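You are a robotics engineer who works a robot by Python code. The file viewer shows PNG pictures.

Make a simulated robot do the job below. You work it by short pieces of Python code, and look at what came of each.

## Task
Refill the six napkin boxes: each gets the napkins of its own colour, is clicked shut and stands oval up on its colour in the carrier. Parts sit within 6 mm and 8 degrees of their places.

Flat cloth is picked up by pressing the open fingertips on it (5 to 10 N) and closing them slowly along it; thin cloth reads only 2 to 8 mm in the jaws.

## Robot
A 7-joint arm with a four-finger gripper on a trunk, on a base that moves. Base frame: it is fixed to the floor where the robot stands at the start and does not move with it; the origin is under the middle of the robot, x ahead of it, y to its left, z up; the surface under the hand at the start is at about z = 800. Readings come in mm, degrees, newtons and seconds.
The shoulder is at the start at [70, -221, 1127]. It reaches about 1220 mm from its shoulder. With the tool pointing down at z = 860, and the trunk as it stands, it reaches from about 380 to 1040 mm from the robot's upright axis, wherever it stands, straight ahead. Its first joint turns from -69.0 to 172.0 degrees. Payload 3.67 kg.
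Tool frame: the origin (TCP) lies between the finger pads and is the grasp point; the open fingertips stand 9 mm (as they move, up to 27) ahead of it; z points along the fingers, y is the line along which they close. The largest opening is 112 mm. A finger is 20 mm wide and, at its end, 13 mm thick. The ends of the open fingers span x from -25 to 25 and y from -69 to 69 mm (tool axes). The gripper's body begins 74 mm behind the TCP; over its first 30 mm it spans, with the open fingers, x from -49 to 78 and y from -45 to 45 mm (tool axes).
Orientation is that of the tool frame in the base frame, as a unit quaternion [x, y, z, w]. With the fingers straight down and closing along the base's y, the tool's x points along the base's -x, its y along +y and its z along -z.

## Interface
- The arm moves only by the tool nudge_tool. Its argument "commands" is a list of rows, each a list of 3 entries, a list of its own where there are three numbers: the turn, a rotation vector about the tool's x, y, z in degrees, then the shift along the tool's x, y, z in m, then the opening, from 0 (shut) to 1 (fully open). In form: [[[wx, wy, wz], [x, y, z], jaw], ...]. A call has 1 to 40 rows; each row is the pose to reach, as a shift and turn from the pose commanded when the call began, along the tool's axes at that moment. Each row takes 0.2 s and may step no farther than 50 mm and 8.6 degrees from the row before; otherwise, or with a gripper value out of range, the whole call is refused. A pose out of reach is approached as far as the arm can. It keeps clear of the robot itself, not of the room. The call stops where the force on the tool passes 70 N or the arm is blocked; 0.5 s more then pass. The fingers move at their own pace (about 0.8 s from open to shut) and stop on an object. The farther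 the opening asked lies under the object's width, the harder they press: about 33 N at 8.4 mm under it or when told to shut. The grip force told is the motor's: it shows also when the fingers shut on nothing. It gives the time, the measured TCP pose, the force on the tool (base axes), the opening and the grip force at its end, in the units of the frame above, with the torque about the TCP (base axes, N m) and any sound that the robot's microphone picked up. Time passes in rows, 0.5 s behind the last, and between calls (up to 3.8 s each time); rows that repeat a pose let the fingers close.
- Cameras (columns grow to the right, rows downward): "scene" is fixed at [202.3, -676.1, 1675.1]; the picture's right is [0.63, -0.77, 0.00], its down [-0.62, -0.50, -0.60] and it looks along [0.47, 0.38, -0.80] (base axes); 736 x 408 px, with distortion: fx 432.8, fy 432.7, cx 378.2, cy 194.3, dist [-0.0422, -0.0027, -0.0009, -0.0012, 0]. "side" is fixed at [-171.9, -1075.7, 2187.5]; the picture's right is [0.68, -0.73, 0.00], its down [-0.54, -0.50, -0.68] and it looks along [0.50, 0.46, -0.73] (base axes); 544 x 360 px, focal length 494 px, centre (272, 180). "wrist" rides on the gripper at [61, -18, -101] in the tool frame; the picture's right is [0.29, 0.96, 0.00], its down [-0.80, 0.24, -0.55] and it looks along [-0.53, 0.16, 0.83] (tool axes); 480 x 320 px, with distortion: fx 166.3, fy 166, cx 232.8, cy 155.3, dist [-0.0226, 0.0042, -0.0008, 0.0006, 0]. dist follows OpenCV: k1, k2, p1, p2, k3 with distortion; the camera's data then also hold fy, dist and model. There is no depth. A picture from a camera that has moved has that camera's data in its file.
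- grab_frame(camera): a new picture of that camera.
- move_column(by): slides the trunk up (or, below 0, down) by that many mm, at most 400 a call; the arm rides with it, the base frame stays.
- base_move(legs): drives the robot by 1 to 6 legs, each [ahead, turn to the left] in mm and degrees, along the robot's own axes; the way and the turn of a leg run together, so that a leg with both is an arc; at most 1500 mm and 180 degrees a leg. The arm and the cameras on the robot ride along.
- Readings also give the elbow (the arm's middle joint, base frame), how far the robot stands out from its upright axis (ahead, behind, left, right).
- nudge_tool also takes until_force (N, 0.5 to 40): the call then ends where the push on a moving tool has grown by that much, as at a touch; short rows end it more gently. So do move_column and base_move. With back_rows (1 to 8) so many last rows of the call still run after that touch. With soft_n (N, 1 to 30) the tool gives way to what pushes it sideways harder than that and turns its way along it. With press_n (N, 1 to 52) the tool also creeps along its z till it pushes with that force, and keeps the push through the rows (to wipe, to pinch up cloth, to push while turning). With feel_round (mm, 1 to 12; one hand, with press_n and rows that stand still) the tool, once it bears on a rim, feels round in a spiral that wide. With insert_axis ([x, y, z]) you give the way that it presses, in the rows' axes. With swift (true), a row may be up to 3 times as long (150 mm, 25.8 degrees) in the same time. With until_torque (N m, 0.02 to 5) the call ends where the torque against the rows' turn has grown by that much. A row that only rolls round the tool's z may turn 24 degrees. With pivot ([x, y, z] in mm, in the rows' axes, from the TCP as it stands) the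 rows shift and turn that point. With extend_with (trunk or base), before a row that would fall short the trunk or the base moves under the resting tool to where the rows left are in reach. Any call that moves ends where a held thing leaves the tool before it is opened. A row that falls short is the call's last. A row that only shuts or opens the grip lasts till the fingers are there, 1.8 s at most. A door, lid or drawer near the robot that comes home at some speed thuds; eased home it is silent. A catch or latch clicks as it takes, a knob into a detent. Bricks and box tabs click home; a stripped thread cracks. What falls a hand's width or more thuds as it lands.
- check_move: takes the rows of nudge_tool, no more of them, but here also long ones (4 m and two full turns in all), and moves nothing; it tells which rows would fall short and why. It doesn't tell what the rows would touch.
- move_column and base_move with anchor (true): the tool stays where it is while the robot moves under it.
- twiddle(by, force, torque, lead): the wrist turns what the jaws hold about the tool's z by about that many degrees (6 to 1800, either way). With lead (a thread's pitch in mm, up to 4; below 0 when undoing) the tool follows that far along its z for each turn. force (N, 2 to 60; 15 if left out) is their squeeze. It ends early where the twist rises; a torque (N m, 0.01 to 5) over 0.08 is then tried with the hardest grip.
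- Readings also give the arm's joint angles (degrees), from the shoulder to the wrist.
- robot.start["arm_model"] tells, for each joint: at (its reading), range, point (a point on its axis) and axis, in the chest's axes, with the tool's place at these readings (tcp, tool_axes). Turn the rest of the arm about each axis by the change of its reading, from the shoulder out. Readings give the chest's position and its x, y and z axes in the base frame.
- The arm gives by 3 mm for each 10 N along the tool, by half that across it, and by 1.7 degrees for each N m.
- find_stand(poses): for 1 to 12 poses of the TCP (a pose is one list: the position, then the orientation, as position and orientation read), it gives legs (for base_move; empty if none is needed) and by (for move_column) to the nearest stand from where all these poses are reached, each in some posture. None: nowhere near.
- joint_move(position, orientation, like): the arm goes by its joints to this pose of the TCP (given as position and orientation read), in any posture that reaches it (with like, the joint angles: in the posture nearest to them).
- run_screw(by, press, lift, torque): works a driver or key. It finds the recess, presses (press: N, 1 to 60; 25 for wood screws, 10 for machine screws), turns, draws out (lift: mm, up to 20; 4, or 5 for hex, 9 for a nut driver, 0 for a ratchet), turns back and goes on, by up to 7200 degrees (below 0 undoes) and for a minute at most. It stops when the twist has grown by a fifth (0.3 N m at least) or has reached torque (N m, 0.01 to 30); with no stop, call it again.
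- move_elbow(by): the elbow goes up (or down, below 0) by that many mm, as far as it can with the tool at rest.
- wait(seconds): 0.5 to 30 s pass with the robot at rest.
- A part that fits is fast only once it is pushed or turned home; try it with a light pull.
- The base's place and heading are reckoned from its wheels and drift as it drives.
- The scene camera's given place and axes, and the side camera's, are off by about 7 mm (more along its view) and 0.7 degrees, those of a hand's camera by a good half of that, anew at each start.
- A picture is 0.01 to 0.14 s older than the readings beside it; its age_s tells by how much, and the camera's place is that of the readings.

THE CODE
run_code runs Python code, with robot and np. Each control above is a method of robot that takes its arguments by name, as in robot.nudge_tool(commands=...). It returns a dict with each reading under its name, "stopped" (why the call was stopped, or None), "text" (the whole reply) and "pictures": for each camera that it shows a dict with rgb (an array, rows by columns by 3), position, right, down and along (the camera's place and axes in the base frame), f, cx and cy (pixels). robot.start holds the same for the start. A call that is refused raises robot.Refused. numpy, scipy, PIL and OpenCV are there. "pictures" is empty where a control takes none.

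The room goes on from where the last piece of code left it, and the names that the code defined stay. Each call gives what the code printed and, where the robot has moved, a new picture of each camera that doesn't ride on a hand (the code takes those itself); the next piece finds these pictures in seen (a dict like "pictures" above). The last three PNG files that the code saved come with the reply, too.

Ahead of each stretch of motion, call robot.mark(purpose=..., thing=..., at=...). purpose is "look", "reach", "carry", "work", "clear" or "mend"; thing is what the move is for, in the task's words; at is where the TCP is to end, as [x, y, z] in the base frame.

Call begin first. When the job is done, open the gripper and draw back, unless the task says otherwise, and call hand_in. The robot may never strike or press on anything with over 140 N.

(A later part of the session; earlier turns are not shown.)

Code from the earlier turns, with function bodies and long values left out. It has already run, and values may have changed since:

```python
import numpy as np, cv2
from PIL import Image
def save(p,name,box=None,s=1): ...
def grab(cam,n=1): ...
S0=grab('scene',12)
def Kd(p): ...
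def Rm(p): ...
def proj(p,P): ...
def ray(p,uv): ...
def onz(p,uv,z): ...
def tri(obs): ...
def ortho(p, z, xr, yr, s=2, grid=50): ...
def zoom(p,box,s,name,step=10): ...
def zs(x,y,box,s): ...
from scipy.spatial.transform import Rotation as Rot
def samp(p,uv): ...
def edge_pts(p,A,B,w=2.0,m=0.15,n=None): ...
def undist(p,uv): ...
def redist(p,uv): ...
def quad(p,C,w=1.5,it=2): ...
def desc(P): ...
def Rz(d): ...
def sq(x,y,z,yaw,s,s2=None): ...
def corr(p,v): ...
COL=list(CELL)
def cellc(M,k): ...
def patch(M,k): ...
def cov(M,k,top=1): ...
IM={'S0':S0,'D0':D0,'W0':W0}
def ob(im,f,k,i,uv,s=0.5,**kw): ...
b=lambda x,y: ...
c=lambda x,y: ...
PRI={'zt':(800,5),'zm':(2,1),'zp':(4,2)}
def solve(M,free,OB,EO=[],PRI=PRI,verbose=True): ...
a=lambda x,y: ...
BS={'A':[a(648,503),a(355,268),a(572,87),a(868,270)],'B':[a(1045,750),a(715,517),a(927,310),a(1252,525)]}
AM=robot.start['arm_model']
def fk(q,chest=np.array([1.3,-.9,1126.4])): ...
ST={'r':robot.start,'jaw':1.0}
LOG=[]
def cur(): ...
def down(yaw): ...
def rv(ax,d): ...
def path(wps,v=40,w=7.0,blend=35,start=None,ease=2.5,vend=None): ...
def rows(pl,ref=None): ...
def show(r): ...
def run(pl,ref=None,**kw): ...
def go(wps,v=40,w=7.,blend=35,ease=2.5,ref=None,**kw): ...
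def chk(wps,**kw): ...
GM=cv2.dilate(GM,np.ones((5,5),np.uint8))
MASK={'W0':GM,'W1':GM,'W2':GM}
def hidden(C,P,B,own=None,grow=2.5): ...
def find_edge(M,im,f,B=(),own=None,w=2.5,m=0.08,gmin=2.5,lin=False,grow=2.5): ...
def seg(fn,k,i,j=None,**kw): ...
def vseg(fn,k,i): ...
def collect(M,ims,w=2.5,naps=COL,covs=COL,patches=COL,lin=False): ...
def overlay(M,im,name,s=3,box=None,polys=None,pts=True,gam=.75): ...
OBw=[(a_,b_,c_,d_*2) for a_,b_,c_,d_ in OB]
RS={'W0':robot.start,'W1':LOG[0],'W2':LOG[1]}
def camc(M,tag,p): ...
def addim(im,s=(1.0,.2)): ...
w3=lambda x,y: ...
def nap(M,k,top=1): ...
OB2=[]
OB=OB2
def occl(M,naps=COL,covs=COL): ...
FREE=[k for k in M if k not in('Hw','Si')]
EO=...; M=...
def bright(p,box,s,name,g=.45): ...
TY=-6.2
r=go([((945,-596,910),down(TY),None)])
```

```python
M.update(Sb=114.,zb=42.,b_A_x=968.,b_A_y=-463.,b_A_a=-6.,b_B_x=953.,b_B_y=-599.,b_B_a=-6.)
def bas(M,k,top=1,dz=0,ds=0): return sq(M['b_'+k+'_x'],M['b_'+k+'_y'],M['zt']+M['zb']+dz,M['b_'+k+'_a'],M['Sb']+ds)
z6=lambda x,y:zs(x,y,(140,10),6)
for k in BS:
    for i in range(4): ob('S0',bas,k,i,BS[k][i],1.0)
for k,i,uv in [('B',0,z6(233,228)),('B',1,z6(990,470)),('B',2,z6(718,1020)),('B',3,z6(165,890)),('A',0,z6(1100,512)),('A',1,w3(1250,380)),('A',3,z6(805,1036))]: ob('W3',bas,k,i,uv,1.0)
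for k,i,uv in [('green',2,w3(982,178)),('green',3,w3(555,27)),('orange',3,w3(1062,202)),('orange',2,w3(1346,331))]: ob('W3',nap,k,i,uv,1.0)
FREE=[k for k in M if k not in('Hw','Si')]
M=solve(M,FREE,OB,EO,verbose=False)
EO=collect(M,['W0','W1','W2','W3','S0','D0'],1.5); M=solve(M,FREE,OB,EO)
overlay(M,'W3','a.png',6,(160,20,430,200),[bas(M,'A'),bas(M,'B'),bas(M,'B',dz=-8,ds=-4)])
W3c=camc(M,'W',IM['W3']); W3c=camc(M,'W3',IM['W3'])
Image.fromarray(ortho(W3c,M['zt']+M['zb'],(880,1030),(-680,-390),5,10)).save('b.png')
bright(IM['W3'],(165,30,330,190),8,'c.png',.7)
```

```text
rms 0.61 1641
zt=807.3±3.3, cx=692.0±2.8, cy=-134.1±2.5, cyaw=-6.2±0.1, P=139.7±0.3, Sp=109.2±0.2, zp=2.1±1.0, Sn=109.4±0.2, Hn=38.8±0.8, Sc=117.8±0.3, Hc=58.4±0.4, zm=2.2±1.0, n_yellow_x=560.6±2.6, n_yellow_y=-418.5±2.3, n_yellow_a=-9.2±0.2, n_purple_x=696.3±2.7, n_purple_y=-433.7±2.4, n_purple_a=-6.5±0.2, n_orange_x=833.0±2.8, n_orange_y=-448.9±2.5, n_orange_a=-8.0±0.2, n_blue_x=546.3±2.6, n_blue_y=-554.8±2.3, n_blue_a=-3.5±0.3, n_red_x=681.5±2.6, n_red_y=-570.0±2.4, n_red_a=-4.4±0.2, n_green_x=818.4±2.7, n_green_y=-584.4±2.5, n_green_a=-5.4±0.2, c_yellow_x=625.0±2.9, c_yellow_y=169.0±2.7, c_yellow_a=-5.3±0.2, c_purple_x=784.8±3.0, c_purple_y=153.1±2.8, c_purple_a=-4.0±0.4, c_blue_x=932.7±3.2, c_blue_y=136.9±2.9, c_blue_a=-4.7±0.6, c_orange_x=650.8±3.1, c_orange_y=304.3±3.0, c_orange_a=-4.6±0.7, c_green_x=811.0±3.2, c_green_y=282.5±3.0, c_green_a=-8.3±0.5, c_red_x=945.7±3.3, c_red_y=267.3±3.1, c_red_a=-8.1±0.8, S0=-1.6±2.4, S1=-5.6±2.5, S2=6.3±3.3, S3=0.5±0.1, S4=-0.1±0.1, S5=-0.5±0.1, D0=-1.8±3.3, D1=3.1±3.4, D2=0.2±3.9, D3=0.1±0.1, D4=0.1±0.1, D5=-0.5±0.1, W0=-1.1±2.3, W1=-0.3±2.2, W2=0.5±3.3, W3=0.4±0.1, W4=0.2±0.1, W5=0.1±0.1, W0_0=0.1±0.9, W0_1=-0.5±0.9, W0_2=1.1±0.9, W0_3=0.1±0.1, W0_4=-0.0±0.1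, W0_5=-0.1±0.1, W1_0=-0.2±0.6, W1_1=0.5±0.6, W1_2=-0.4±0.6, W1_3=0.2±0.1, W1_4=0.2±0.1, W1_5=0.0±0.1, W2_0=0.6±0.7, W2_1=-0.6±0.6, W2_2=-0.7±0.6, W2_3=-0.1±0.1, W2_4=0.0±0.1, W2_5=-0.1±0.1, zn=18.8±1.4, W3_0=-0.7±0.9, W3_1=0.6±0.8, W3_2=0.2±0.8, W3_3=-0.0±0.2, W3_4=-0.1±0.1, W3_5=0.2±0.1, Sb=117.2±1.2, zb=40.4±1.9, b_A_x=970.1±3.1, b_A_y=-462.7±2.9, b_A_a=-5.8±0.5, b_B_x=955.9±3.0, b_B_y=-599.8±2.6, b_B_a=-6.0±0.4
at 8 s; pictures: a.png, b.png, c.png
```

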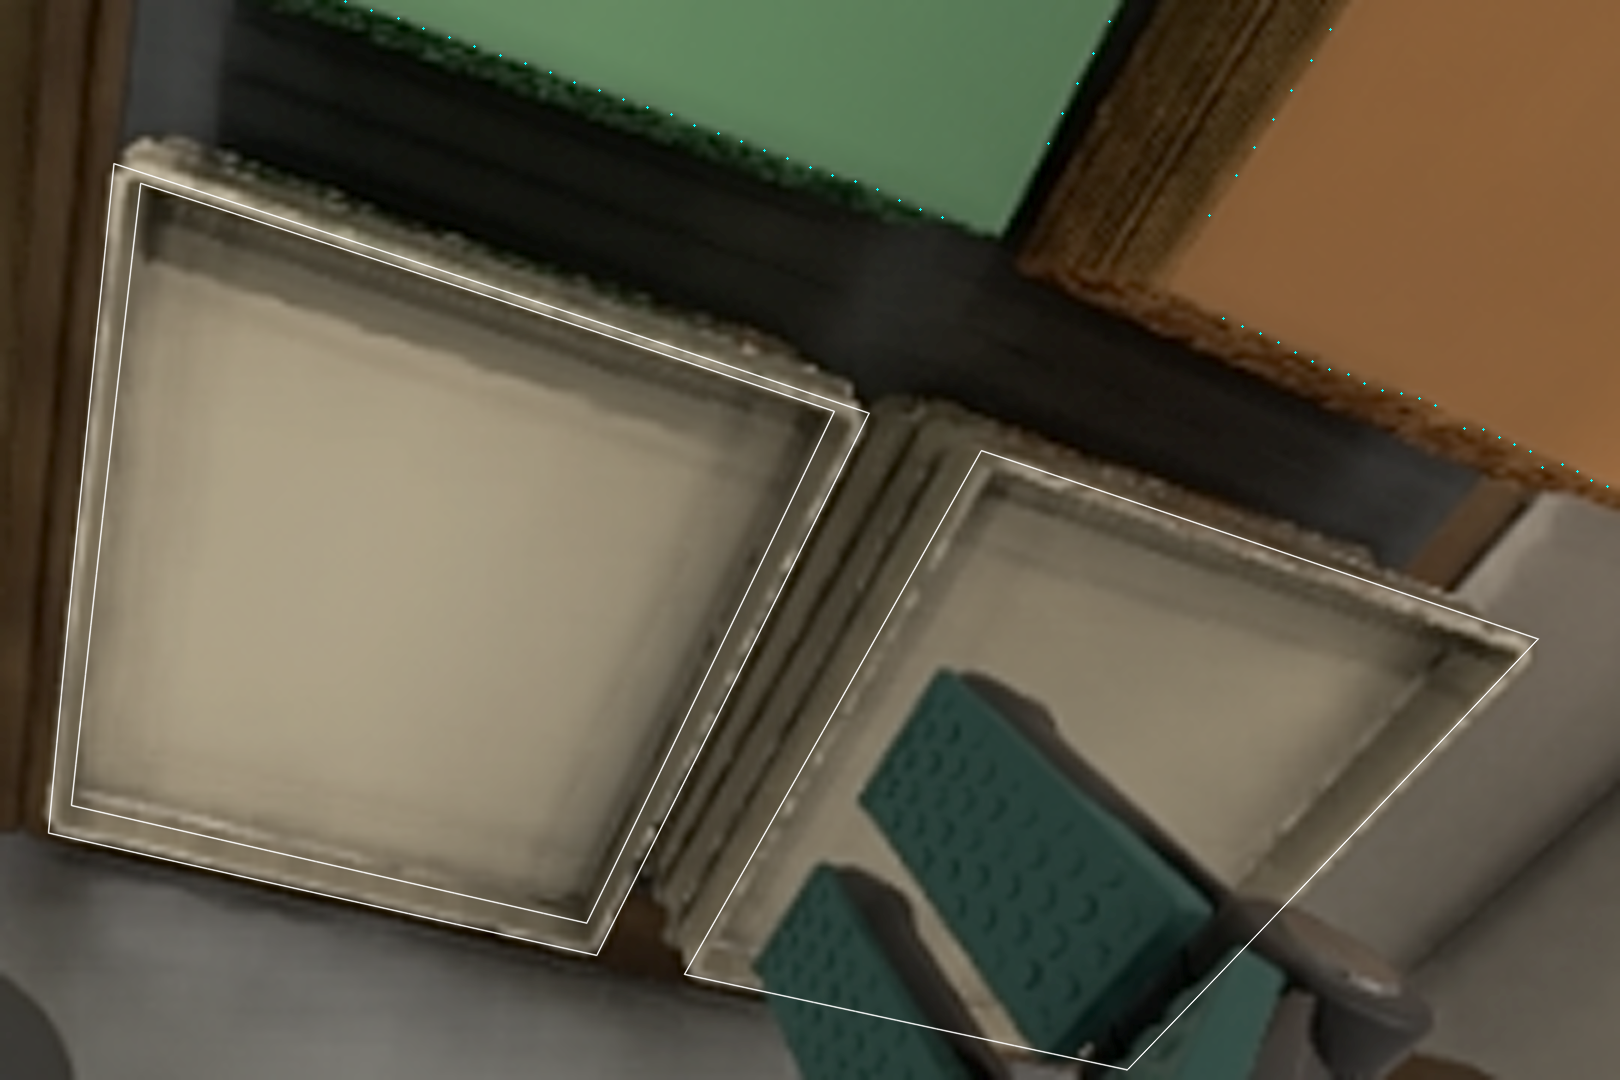

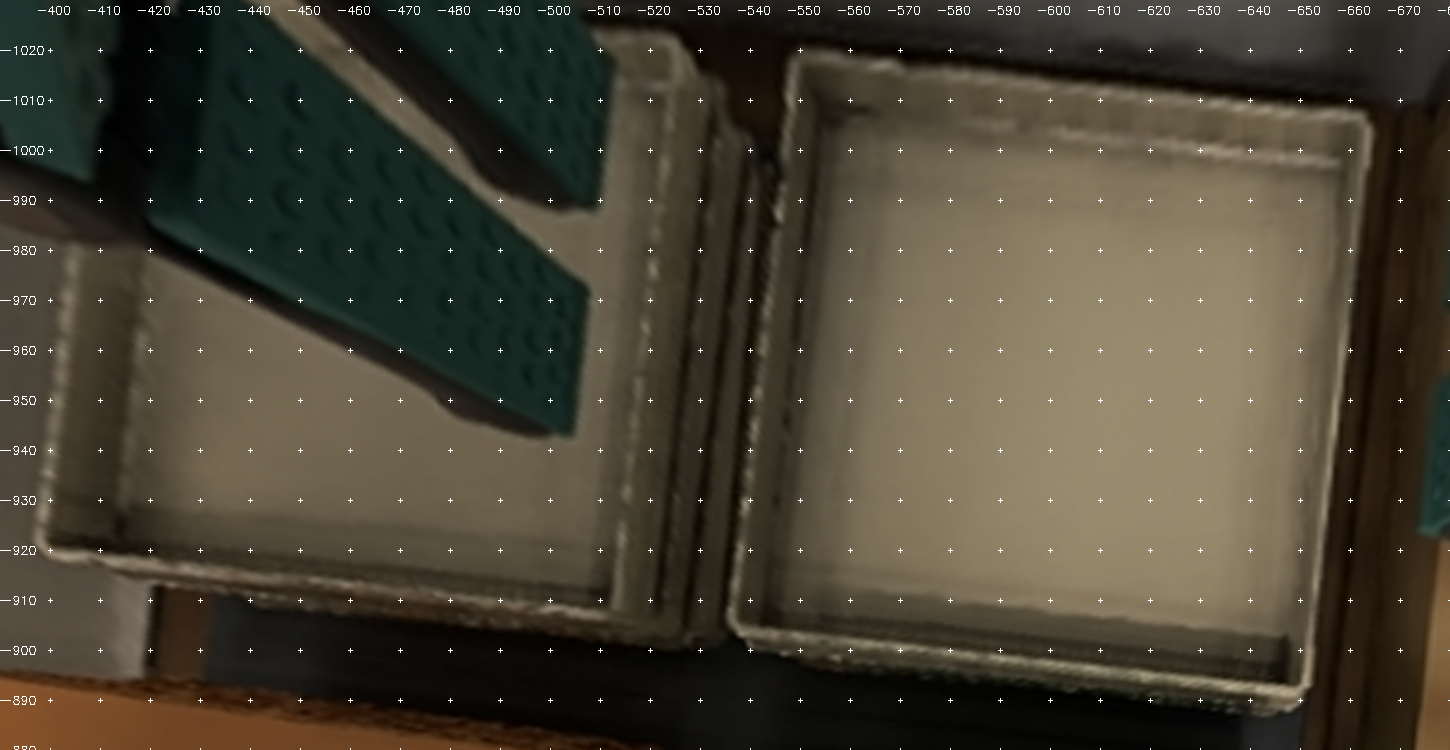

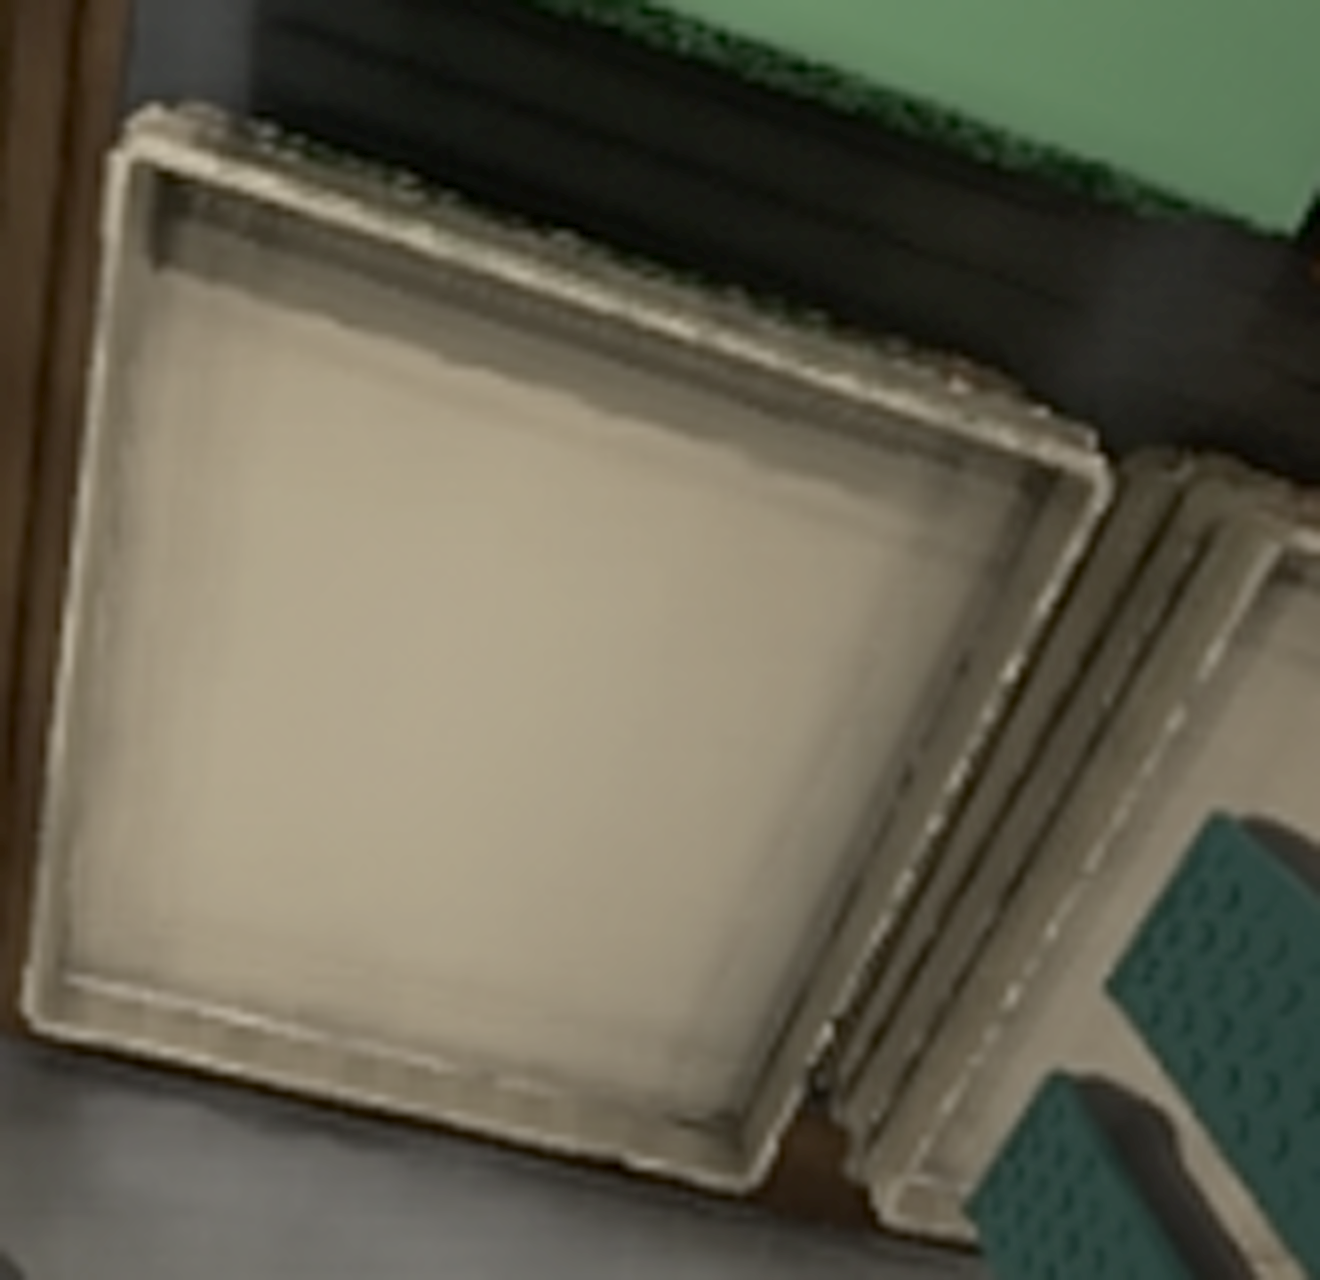

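```python
avg=dict(IM['W3']); avg['rgb']=np.mean([IM[k]['rgb'] for k in('W0','W1','W2','W3')],0).astype(np.uint8)
zoom(avg,(90,65,170,185),10,'a.png',5); zoom(avg,(275,120,375,235),10,'b.png',5)
zoom(IM['S3'],(515,120,615,220),10,'c.png')
```

```text
at 8 s; pictures: a.png, b.png, c.png
```

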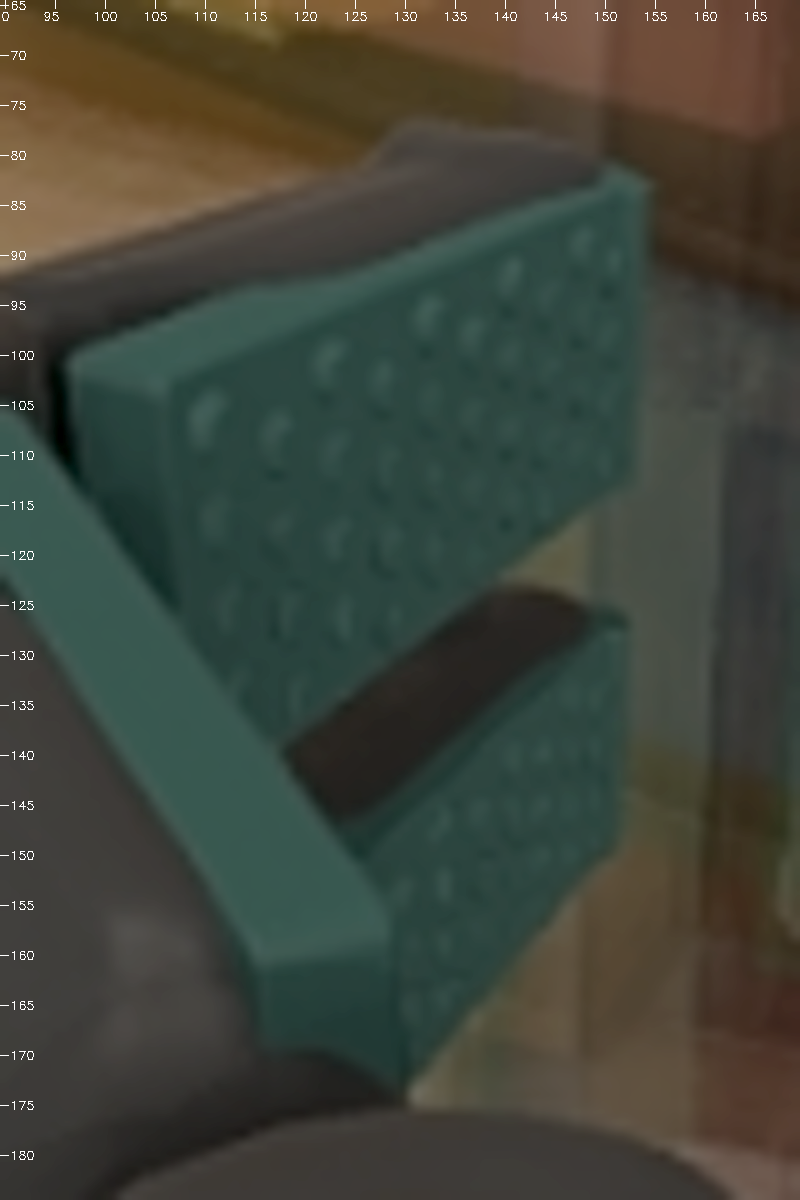

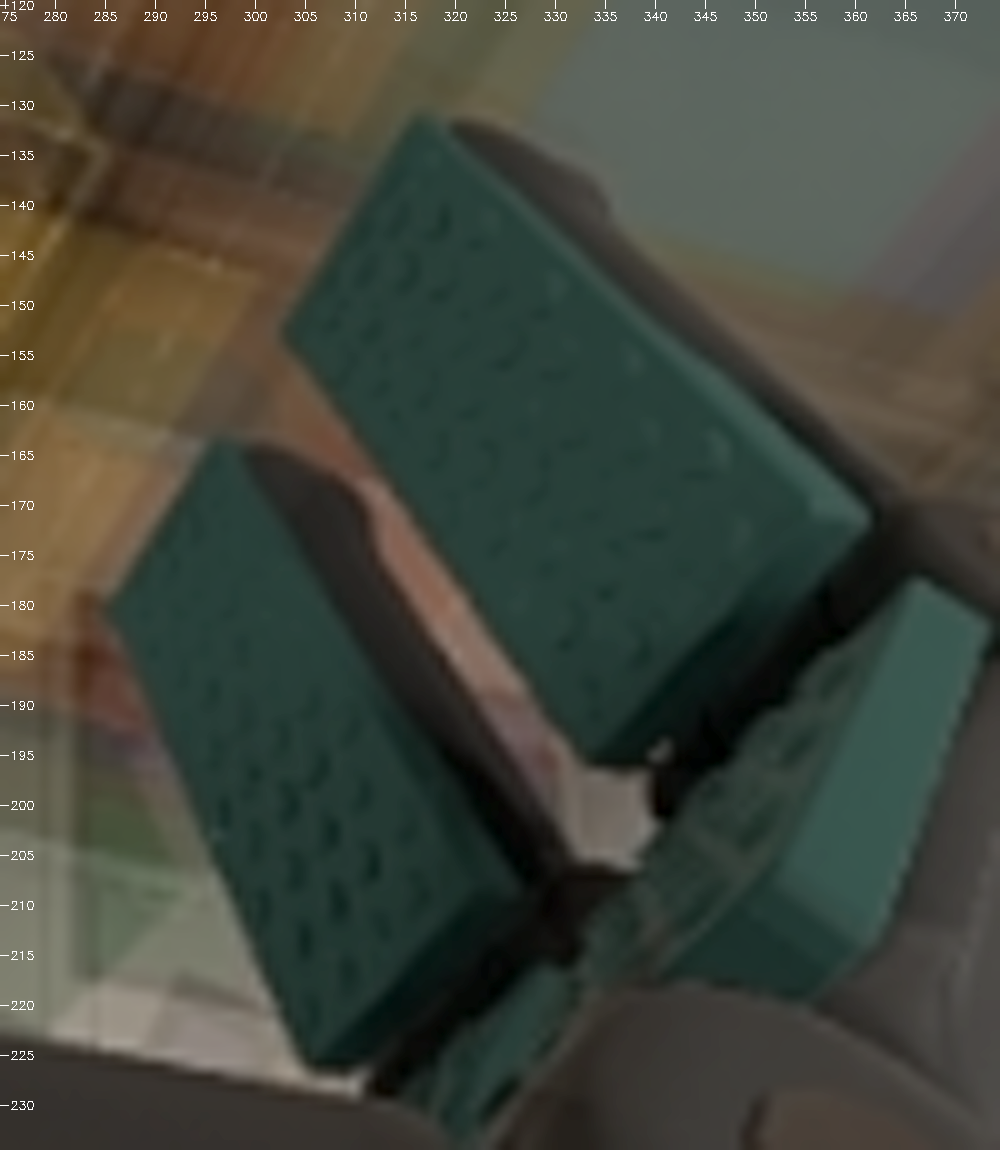

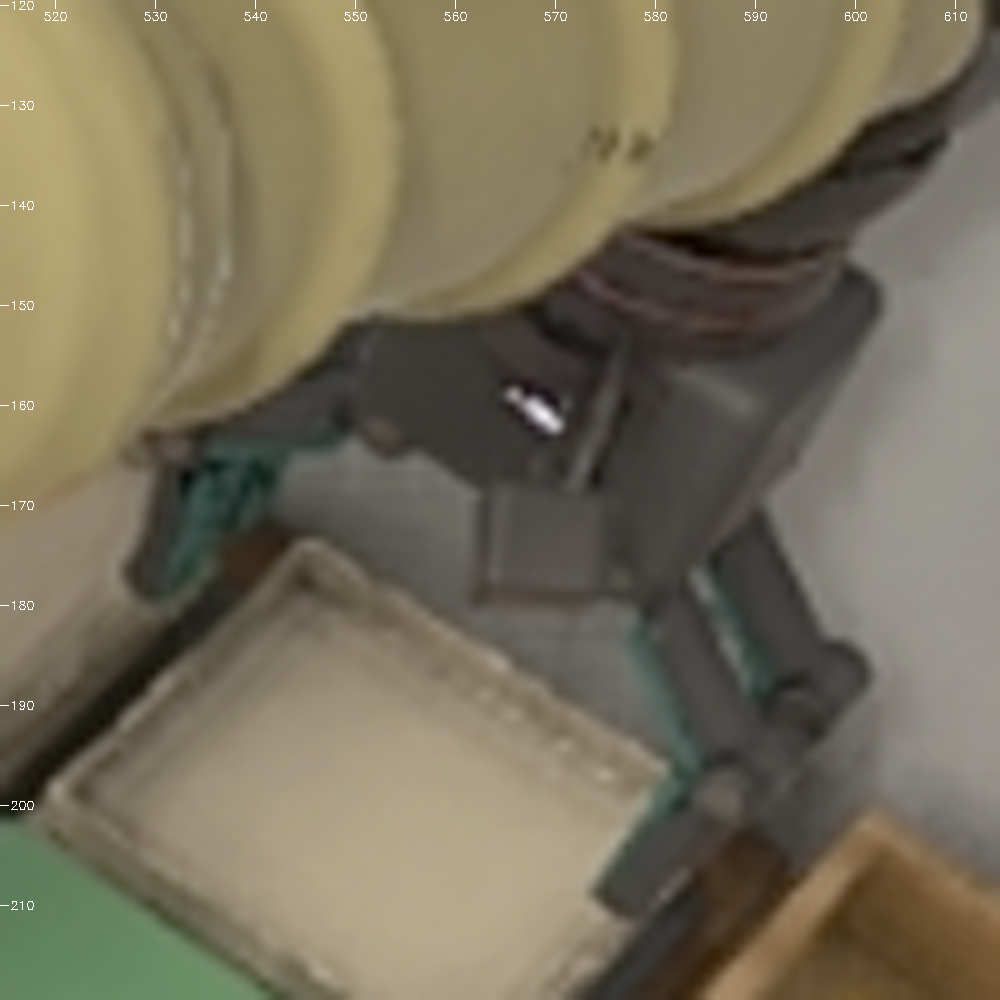

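```python
la=lambda x,y:zs(x,y,(90,65),10); lb=lambda x,y:zs(x,y,(275,120),10)
RS['W3']=LOG[2]
# camera in the tool frame (nominal)
TC=dict(IM['W0']); 
Rs=[];ps=[]
for im,r in RS.items():
    R=Rot.from_quat(r['orientation']).as_matrix(); p=IM[im]; ps.append((p['position']-r['position'])@R); Rs.append(Rm(p)@R)
print(np.array(ps).round(1))
TC['position']=np.array([61.,-18,-101]); Rr=Rot.from_matrix(Rs).mean().as_matrix(); TC['right'],TC['down'],TC['along']=Rr; TC['rgb']=avg['rgb']
IM['WT']=TC
M.update(fz=9.,fx0=5.,fx1=25.,fzb=-27.)
PRI.update(fz=(9,.7),fx0=(5,.7),fx1=(25,.4))
FO=[]
def fo(xk,sx,sy,zk,uv,s=.4): FO.append(('WT',(lambda M:np.array([sx*M[xk],sy*55.95,M[zk]])),uv,s))
fo('fx1',1,-1,'fz',la(653,182)); fo('fx0',1,-1,'fz',la(636,480)); fo('fx0',-1,-1,'fz',la(629,615)); fo('fx1',-1,-1,'fz',la(620,845)); fo('fx1',1,-1,'fzb',la(165,385))
fo('fx1',1,1,'fz',lb(415,110),.6); fo('fx0',1,1,'fz',lb(280,333)); fo('fx0',-1,1,'fz',lb(215,433),.6); fo('fx1',-1,1,'fz',lb(102,607)); fo('fx1',1,1,'fzb',lb(808,518),.8); fo('fx0',1,1,'fzb',lb(590,762)); fo('fx1',-1,1,'fzb',lb(312,1072))
m=solve(M,['W0','W1','W2','fz','fx0','fx1','fzb'],FO)
m=solve(M,['W0','W1','W2','W3','W4','W5','fz','fx0','fx1','fzb'],FO)
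for im,f,uv,s in FO: print((proj(camc(m,im,IM[im]),f(m))-uv).round(1),end=' ')
```

```text
[[  61.4  -18.5 -103.3]
 [  60.3  -18.2 -102.2]
 [  60.   -17.6 -101.8]
 [  61.9  -16.2 -102.4]]
rms 1.6 30
W0=0.3±0.1, W1=4.1±0.4, W2=5.3±0.6, fz=9.0±0.7, fx0=5.3±0.2, fx1=24.5±0.2, fzb=-36.3±0.8
rms 1.36 33
W0=0.3±0.6, W1=5.6±0.7, W2=5.3±0.6, W3=1.0±0.3, W4=0.2±0.2, W5=0.4±0.1, fz=9.0±0.7, fx0=5.2±0.2, fx1=24.3±0.2, fzb=-36.7±0.8
[-0.6 -0.1] [-0.2 -0.3] [-0.1  0.1] [-0.  -0.2] [0.7 0.2] [ 0.  -0.2] [ 0.2 -0.6] [ 0.3 -0.1] [ 0.9 -0.1] [ 1.  -2.1] [-0.6  0.6] [-0.5  1.1]
at 8 s; pictures: none, as the robot has not moved
```

```python
def pr(r): return np.array(r['position'],float),Rot.from_quat(r['orientation']).as_matrix()
tg=[((640,-230,985),down(-6.5)),((765,-450,935),down(-6.5)),((945,-596,910),down(-6.2))]
C=(np.array([525.7,112.9,1053.]),np.array(AM['tool_axes']).T); U,_,Vt=np.linalg.svd(C[1]); C=(C[0],U@Vt)
CH={'W0':C}
for k,(t,r) in enumerate(zip(tg,[robot.start]+LOG[:2])):
    p,R=pr(r); C=(C[0]+C[1]@R.T@(np.array(t[0])-p),C[1]@R.T@t[1]); CH['W%d'%(k+1)]=C
def dpose(a,b): return np.r_[a[0]-b[0],np.degrees(Rot.from_matrix(a[1]@b[1].T).as_rotvec())].round(2)
def tcp_from_cam(p):
    U,_,Vt=np.linalg.svd(Rm(p).T@Rm(TC)); R=U@Vt; return p['position']-R@TC['position'],R
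for im in CH:
    r=RS[im]; P,R=fk(r['joint angles'],np.array(r['chest position']))
    print(im,'cmd',CH[im][0].round(1),'\n  read',dpose(pr(r),CH[im]),'\n  cam ',dpose(tcp_from_cam(IM[im]),CH[im]),'\n  fk  ',dpose((P[-1],R),CH[im]),r['chest position'])
print(RS['W3']['orientation'])
```

```text
W0 cmd [ 525.7  112.9 1053. ] 
  read [ 0.1   0.    0.    0.    0.02 -0.14] 
  cam  [-0.4  -0.23  2.27  0.06  0.07  0.03] 
  fk   [ 1.43 -1.02  0.08 -0.01  0.02 -0.06] [1.3, -0.9, 1126.4]
W1 cmd [ 640.8 -229.7  985. ] 
  read [-0.28  0.41 -1.25  0.13  0.36  0.05] 
  cam  [ 0.57 -0.08 -0.03  0.04  0.29  0.  ] 
  fk   [ 0.58 -1.06 -1.44  0.09  0.38 -0.01] [1.1, -1.0, 1126.5]
W2 cmd [ 765.4 -450.6  937.5] 
  read [-0.    0.13  0.26  0.12  0.13  0.24] 
  cam  [1.04 0.53 1.14 0.23 0.12 0.19] 
  fk   [0.66 1.58 0.55 0.23 0.01 0.2 ] [0.4, 0.3, 1125.9]
W3 cmd [ 944.5 -596.9  910.5] 
  read [ 1.55 -0.26 -0.36  0.45 -0.12  0.25] 
  cam  [ 0.8   1.42  1.01  0.38 -0.07  0.17] 
  fk   [ 1.03 -0.1   0.74  0.35 -0.09  0.03] [0.3, -1.3, 1126.5]
[0.054, 0.999, 0.003, 0.002]
at 8 s; pictures: none, as the robot has not moved
```

```python
TCn=dict(TC); TCn['position']=np.array([60.9,-17.8,-102.3])
def tcp_from_cam(p):
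    U,_,Vt=np.linalg.svd(Rm(p).T@Rm(TC)); R=U@Vt; return p['position']-R@TCn['position'],R
def est(r,p,cmd=None):
    a=pr(r); b=tcp_from_cam(p); P,R=fk(r['joint angles'],np.array([.7,-.5,r['chest position'][2]]))
    Rr=Rot.from_matrix([a[1],b[1],R]).mean().as_matrix()
    ps=[a[0],b[0]]+([cmd[0]] if cmd else []); ww=[1,1]+([.7] if cmd else [])
    return np.average(ps,0,ww),Rr
def place(p,pose):
    q=dict(p); q['position']=pose[0]+pose[1]@TC['position']; q['right'],q['down'],q['along']=Rm(TC)@pose[1].T; q['pose']=pose; return q
RAW={}
for im in CH: RAW[im]=IM[im]; IM[im]=place(IM[im],est(RS[im],IM[im],CH[im]))
for k in PRI:
    if k[0]=='W' and '_' in k: PRI[k]=(0,.6 if int(k[-1])<3 else .1)
for i in range(3): PRI['W%d'%i]=(0,4.)
FO=[(a_,b_,c_,d_*(2 if i>=9 or i==4 else 1)) for i,(a_,b_,c_,d_) in enumerate(FO)]
M['fzb']=-36
FREE=[k for k in M if k not in('Hw','Si')]
M=solve(M,FREE,OB+FO,EO,verbose=False)
EO=collect(M,['W0','W1','W2','W3','S0','D0'],1.5); M=solve(M,FREE,OB+FO,EO)
# carrier wall top corners
def cellq(M,k,dz=None):
    p=cellc(M,k); return sq(p[0],p[1],M['zt']+(M['Hw'] if dz is None else dz),M['cyaw'],M['Si'])
overlay(M,'W1','a.png',5,(140,0,440,200),[cellq(M,k) for k in COL],pts=False,gam=.6)
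overlay(M,'W2','b.png',7,(280,0,480,190),[cellq(M,k) for k in COL],pts=False,gam=.6)
```

```text
rms 0.62 1667
zt=804.5±1.4, cx=697.7±0.5, cy=-131.4±0.4, cyaw=-6.3±0.1, P=140.0±0.2, Sp=109.4±0.1, zp=2.1±1.0, Sn=109.6±0.2, Hn=38.9±0.8, Sc=117.9±0.3, Hc=58.5±0.4, zm=2.2±1.0, n_yellow_x=565.6±0.4, n_yellow_y=-416.0±0.5, n_yellow_a=-9.3±0.2, n_purple_x=701.6±0.4, n_purple_y=-431.5±0.4, n_purple_a=-6.6±0.1, n_orange_x=838.4±0.5, n_orange_y=-446.9±0.5, n_orange_a=-8.1±0.1, n_blue_x=551.1±0.5, n_blue_y=-552.5±0.6, n_blue_a=-3.6±0.3, n_red_x=686.5±0.5, n_red_y=-568.0±0.5, n_red_a=-4.5±0.1, n_green_x=823.6±0.5, n_green_y=-582.6±0.5, n_green_a=-5.4±0.2, c_yellow_x=631.1±0.7, c_yellow_y=172.3±0.7, c_yellow_a=-5.4±0.2, c_purple_x=791.1±0.8, c_purple_y=156.1±0.7, c_purple_a=-4.1±0.3, c_blue_x=939.1±1.0, c_blue_y=139.6±1.0, c_blue_a=-4.9±0.6, c_orange_x=657.2±1.0, c_orange_y=307.7±1.2, c_orange_a=-4.8±0.7, c_green_x=817.5±1.0, c_green_y=285.7±1.1, c_green_a=-8.4±0.5, c_red_x=952.4±1.2, c_red_y=270.2±1.2, c_red_a=-8.2±0.8, S0=-0.9±1.4, S1=-8.6±1.4, S2=10.3±1.3, S3=0.5±0.1, S4=-0.0±0.1, S5=-0.4±0.1, D0=-1.7±2.8, D1=1.2±2.9, D2=3.5±2.6, D3=0.1±0.1, D4=0.1±0.1, D5=-0.4±0.1, W0=0.4±0.2, W1=4.2±0.4, W2=4.9±0.6, W3=0.4±0.1, W4=0.2±0.1, W5=0.1±0.1, W0_0=0.0±0.5, W0_1=-0.1±0.5, W0_2=0.4±0.5, W0_3=0.0±0.1, W0_4=-0.0±0.1, W0_5=-0.1±0.1, W1_0=-0.1±0.4, W1_1=0.2±0.4, W1_2=-0.2±0.4, W1_3=0.1±0.1, W1_4=0.1±0.1, W1_5=0.0±0.1, W2_0=0.4±0.4, W2_1=-0.5±0.4, W2_2=-0.4±0.4, W2_3=-0.1±0.1, W2_4=0.0±0.1, W2_5=-0.0±0.1, zn=18.7±1.4, W3_0=-0.4±0.6, W3_1=0.2±0.5, W3_2=0.2±0.5, W3_3=-0.0±0.1, W3_4=-0.1±0.1, W3_5=0.1±0.1, Sb=117.3±1.2, zb=40.5±1.9, b_A_x=975.5±1.2, b_A_y=-461.0±1.4, b_A_a=-5.8±0.5, b_B_x=961.3±1.1, b_B_y=-598.1±0.8, b_B_a=-6.1±0.4, fz=9.0±0.7, fx0=5.1±0.2, fx1=24.6±0.2, fzb=-36.6±0.9
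at 8 s; pictures: a.png, b.png
```

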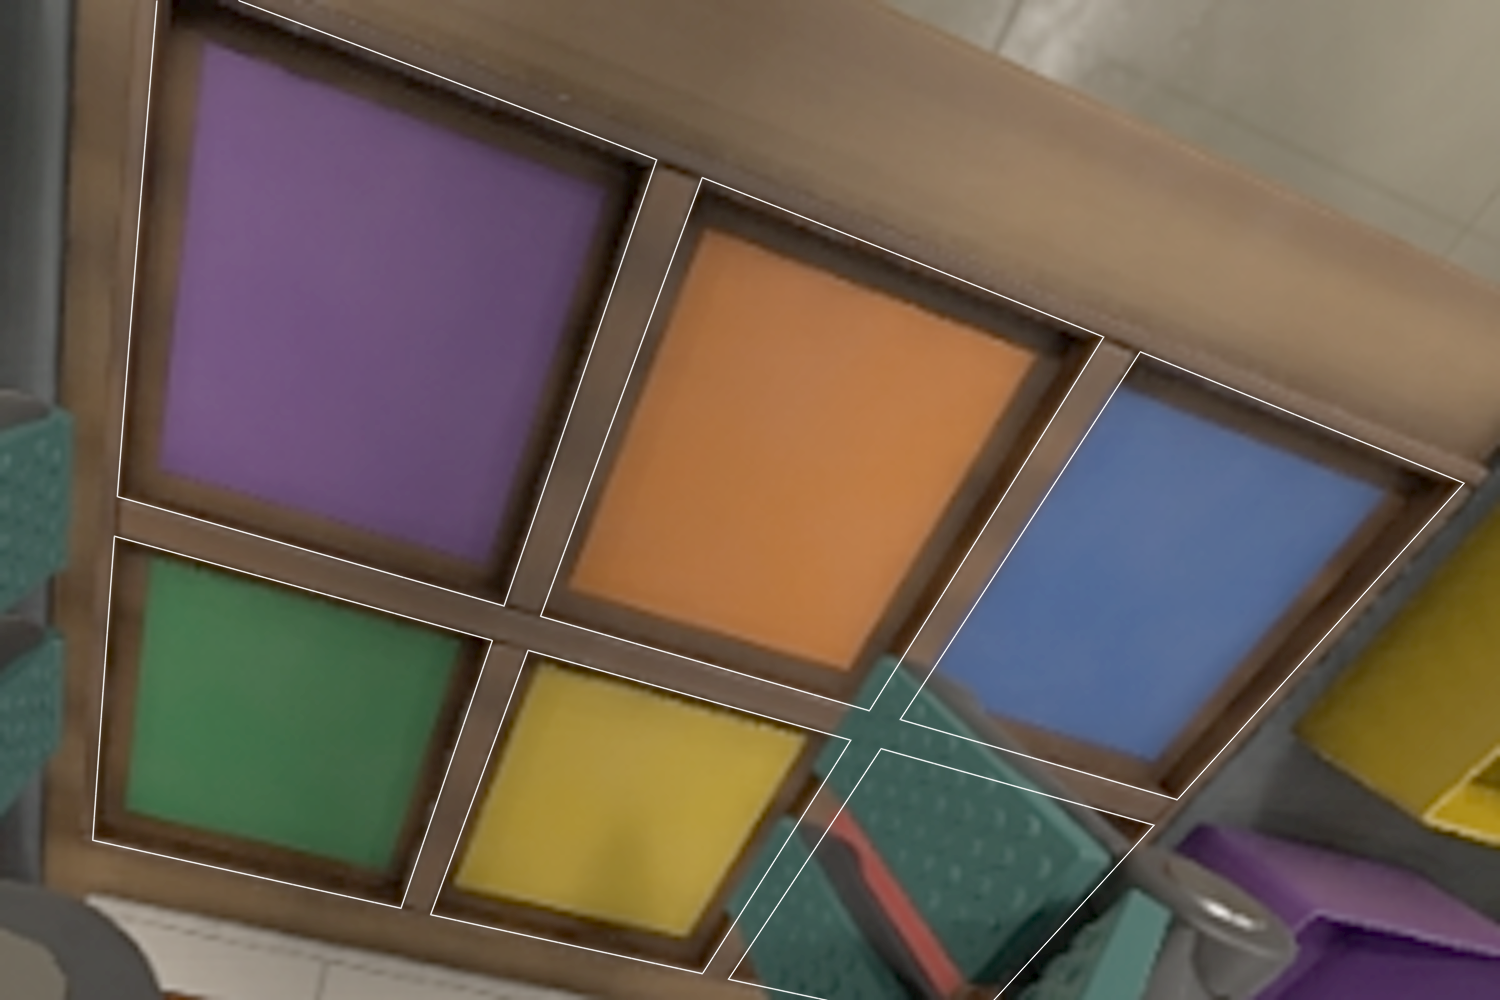

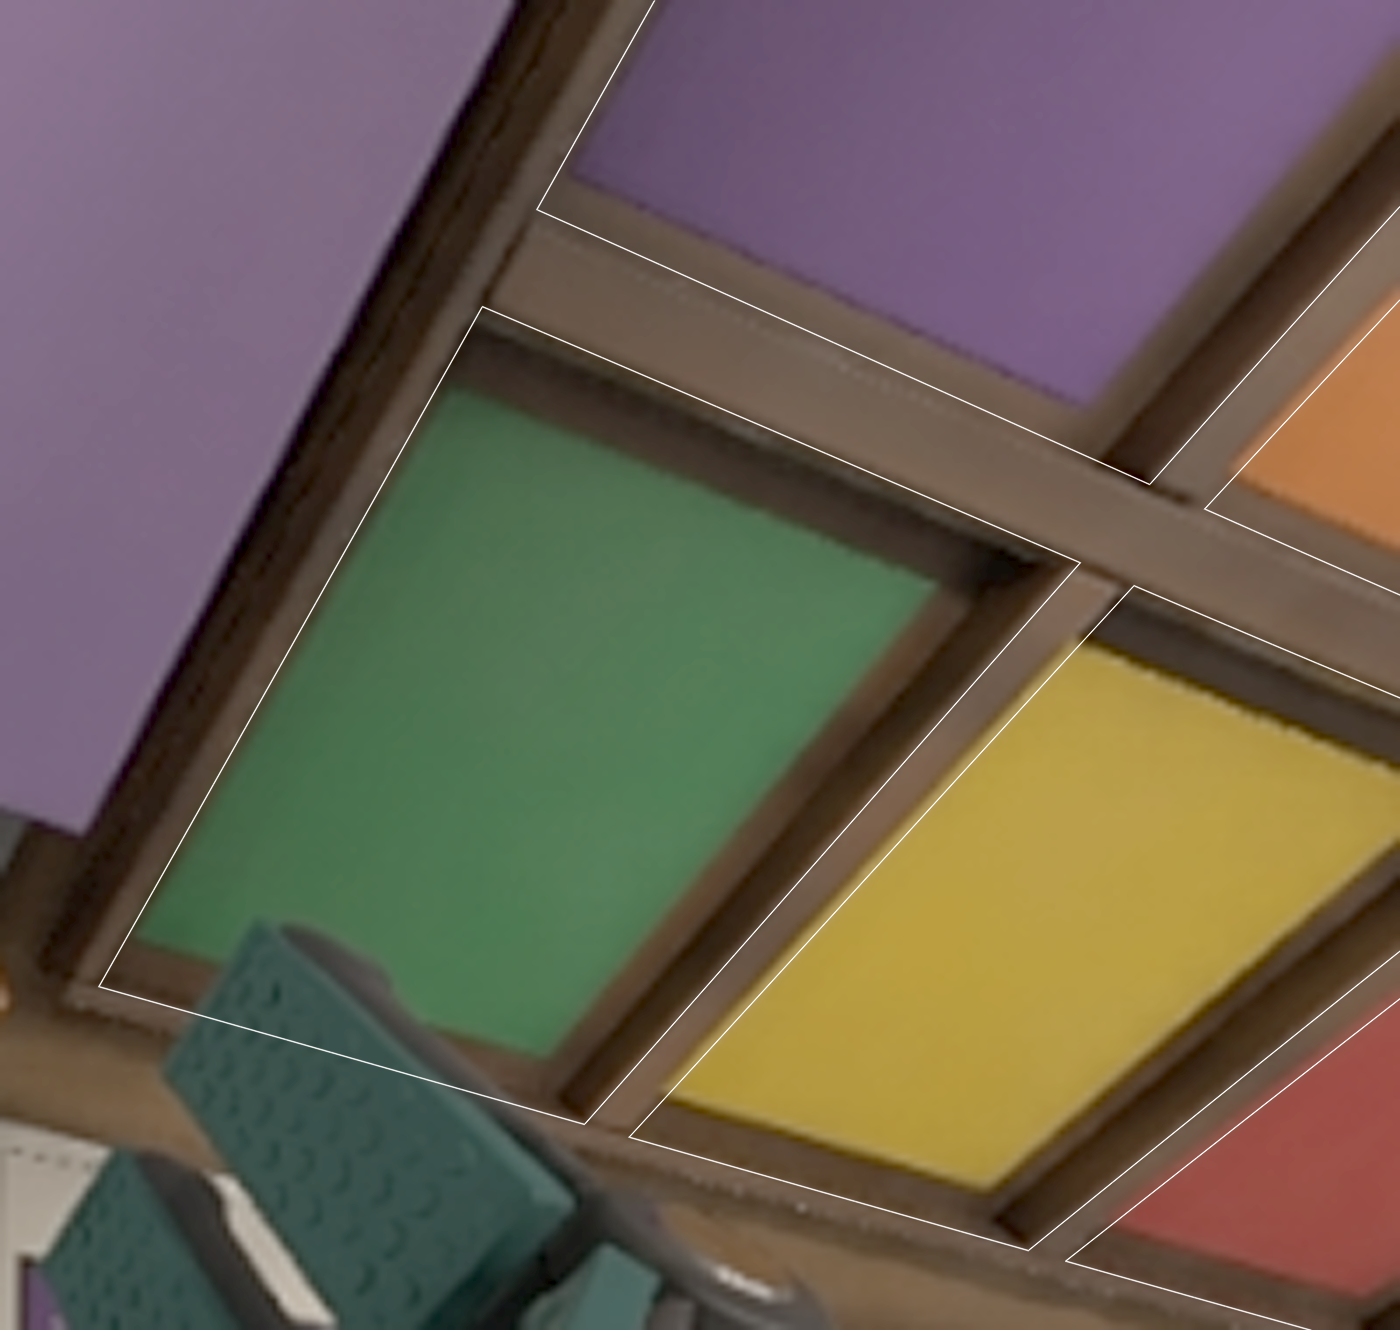

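```python
ST['cmd']=CH['W3']; ST['est']=IM['W3']['pose']; ST['n']=4
def snap(n=3,name=None):
    p=grab('wrist',n); e=est(ST['r'],p); ST['est']=e
    q=place(p,e); q['jaw']=ST['r']['gripper_width']
    name=name or 'W%d'%ST['n']; ST['n']+=1; IM[name]=q; addim(name,(.6,.1)); ST['im']=name
    print('   ',name,'est',e[0].round(1),'est-cmd',dpose(e,ST['cmd']))
    return name
def runc(pl,n=3,**kw):
    r=run(pl,ST['cmd'],**kw)
    if r['stopped'] is None and not any(k in kw for k in('press_n','soft_n')): ST['cmd']=(pl[-1][0],pl[-1][1]); ST['sync']=True
    else:
        print(r['text']); p,R=pr(r); F=np.array(r['force']); z=R[:,2]
        d=-(0.15*F+0.15*(F@z)*z)
        i=int(np.argmin([np.linalg.norm(q[0]-p) for q in pl])); ST['cmd']=(p+d,pl[i][1]); ST['sync']=False
    if n: snap(n)
    return r
def mv(wps,v=40,w=7.,blend=35,ease=2.5,hold=0,n=3,**kw):
    pl=path(wps,v,w,blend,(ST['cmd'][0],ST['cmd'][1],ST['jaw']*112),ease)
    return runc(pl+[pl[-1]]*hold,n,**kw)
def lin(p,R=None,j=None,steps=5):
    p0,R0=ST['cmd']; j0=ST['jaw']*112
    R=R0 if R is None else R; j=j0 if j is None else j; dr=Rot.from_matrix(R0.T@R).as_rotvec()
    return [(p0+(np.array(p)-p0)*t,R0@Rot.from_rotvec(dr*t).as_matrix(),j0+(j-j0)*t) for t in np.arange(1,steps+1)/steps]
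def ztip(j): # fingertip ahead of the TCP (first guess)
    return 27-(65-np.sqrt(65**2-(j/2-11)**2))
print([round(ztip(j),1) for j in (112,100,88,74,50,20,0)])
robot.mark(purpose='reach',thing='base of a napkin box',at=[961,-598,856])
Bxy=np.array([M['b_B_x'],M['b_B_y']])-[1,.5]
r=mv([((Bxy[0]-3,Bxy[1],893),down(-6.3),74),((*Bxy,872),None,74)],v=14,blend=10,ease=1.5)
save(IM[ST['im']],'w.png',None,3)
```

```text
[np.float64(8.9), np.float64(14.0), np.float64(18.0), np.float64(21.6), np.float64(25.5), np.float64(27.0), np.float64(26.1)]
t 9.5 p [ 960.8 -598.1  872.7] z [-0.004 -0.002 -1.   ] yaw -6.3 F [0.2, 0.0, 0.2] T [-0.01, -0.01, -0.03] w 74.1 g 0.0 stop: None
    {"joints allow a turn about the tool's z of": [190.0, -170.0]}
    W4 est [ 960.4 -598.6  872.1] est-cmd [ 0.08  0.01  0.1  -0.07  0.18 -0.02]
at 9 s; pictures: scene, side, w.png
```

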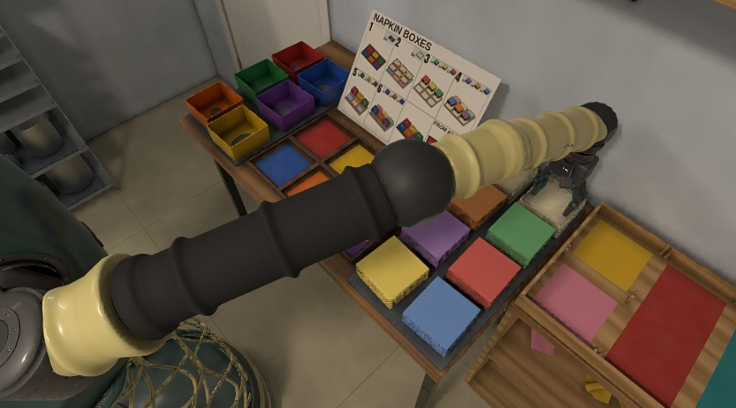

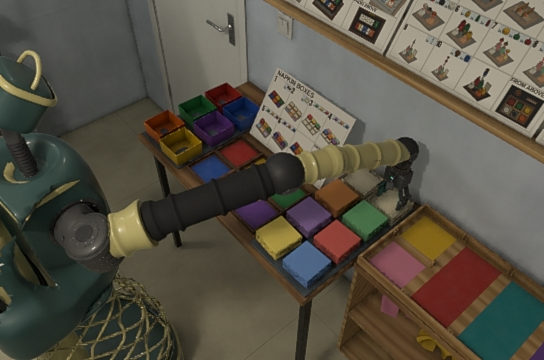

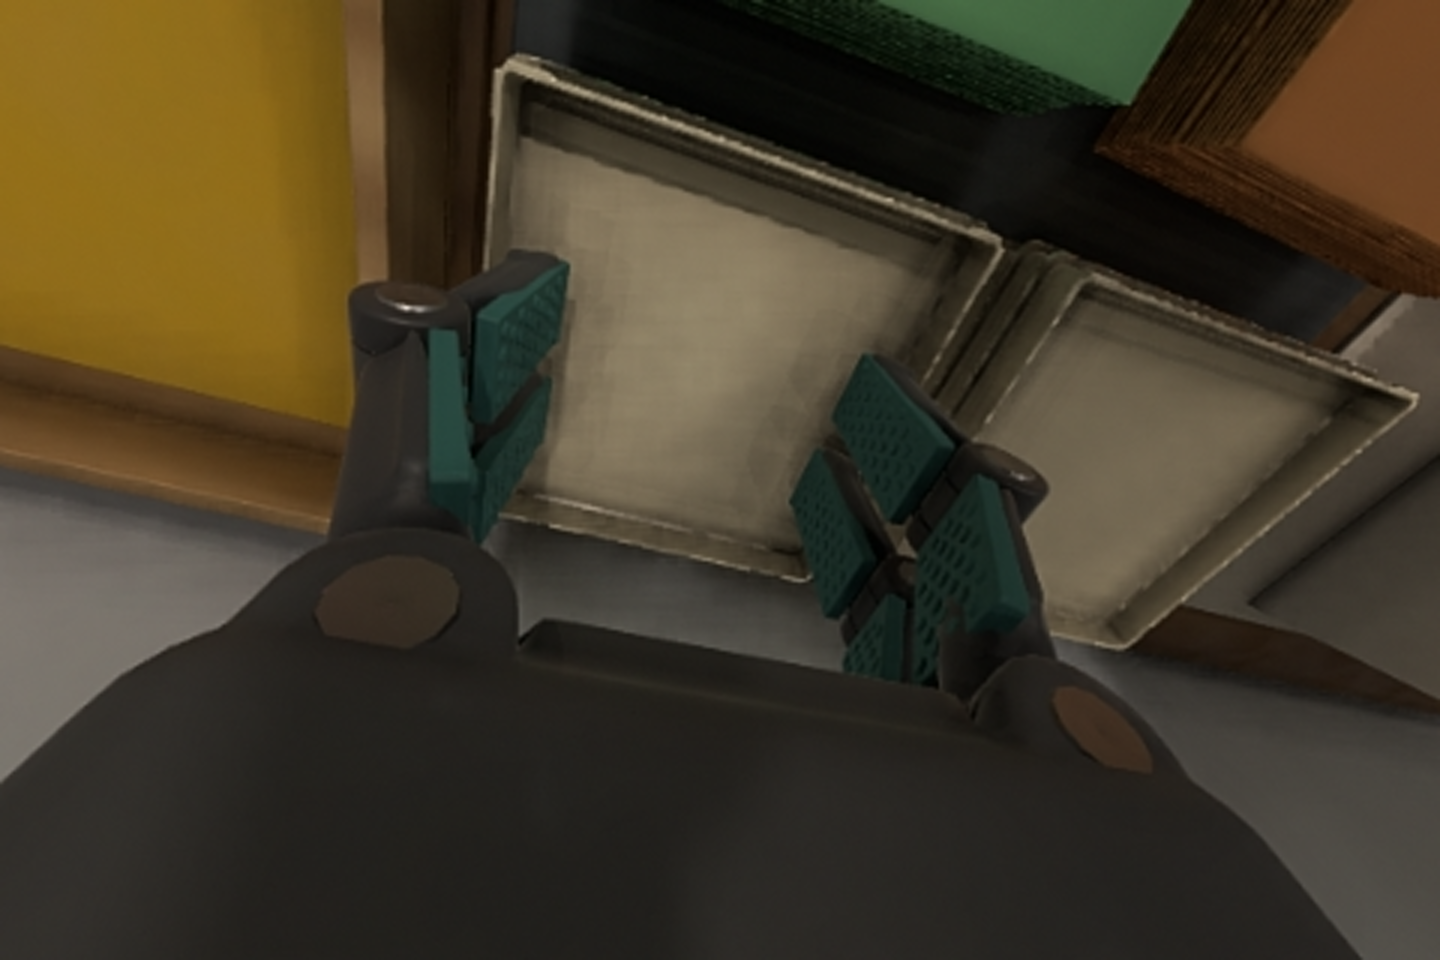

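```python
zoom(IM['W4'],(150,10,350,210),7,'a.png')
for k,i,uv in [('B',0,w3(495,66)),('B',1,w3(1005,240)),('A',0,w3(1088,272)),('A',1,w3(1422,397)),('A',2,w3(1122,652))]: ob('W4',bas,k,i,uv,.7)
ob('W4',nap,'green',2,w3(1132,105),1.); ob('W4',nap,'orange',3,w3(1243,153),1.); ob('W4',nap,'orange',3,w3(1096,150),1.,top=0)
FREE=[k for k in M if k not in('Hw','Si')]
M=solve(M,FREE,OB+FO,EO,verbose=False); print({k:round(M[k],1) for k in M if k[0]=='b' or k in('Sb','zb','zt','zn','Hn')})
TCc=camc(M,'WT',TC)
for uv,y in ((w3(570,263),-37),(w3(562,335),-37),(w3(862,354),37),(w3(831,417),37),(w3(789,500),37)):
    r_=ray(TCc,uv)[0]; print((TCc['position']+r_*(y-TCc['position'][1])/r_[1]).round(1))
for uv,x in ((w3(570,263),24.6),(w3(862,354),24.6)):
    r_=ray(TCc,uv)[0]; print((TCc['position']+r_*(x-TCc['position'][0])/r_[0]).round(1))
overlay(M,'W4','b.png',4,(140,0,480,230),[bas(M,'A'),bas(M,'B'),bas(M,'B',dz=-11,ds=-4),bas(M,'A',dz=-11,ds=-4)])
```

```text
{'zt': 804.7, 'Hn': 39.3, 'zn': 18.3, 'Sb': 116.8, 'zb': 40.8, 'b_A_x': 975.8, 'b_A_y': -460.5, 'b_A_a': -6.4, 'b_B_x': 961.3, 'b_B_y': -598.2, 'b_B_a': -5.7}
[ 25.  -37.   20.3]
[  6.2 -37.   24.4]
[24. 37. 22.]
[ 5.3 37.  21.9]
[-24.6  37.   22.3]
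[ 24.6 -37.3  21.7]
[24.6 35.9 19.6]
at 9 s; pictures: a.png, b.png
```

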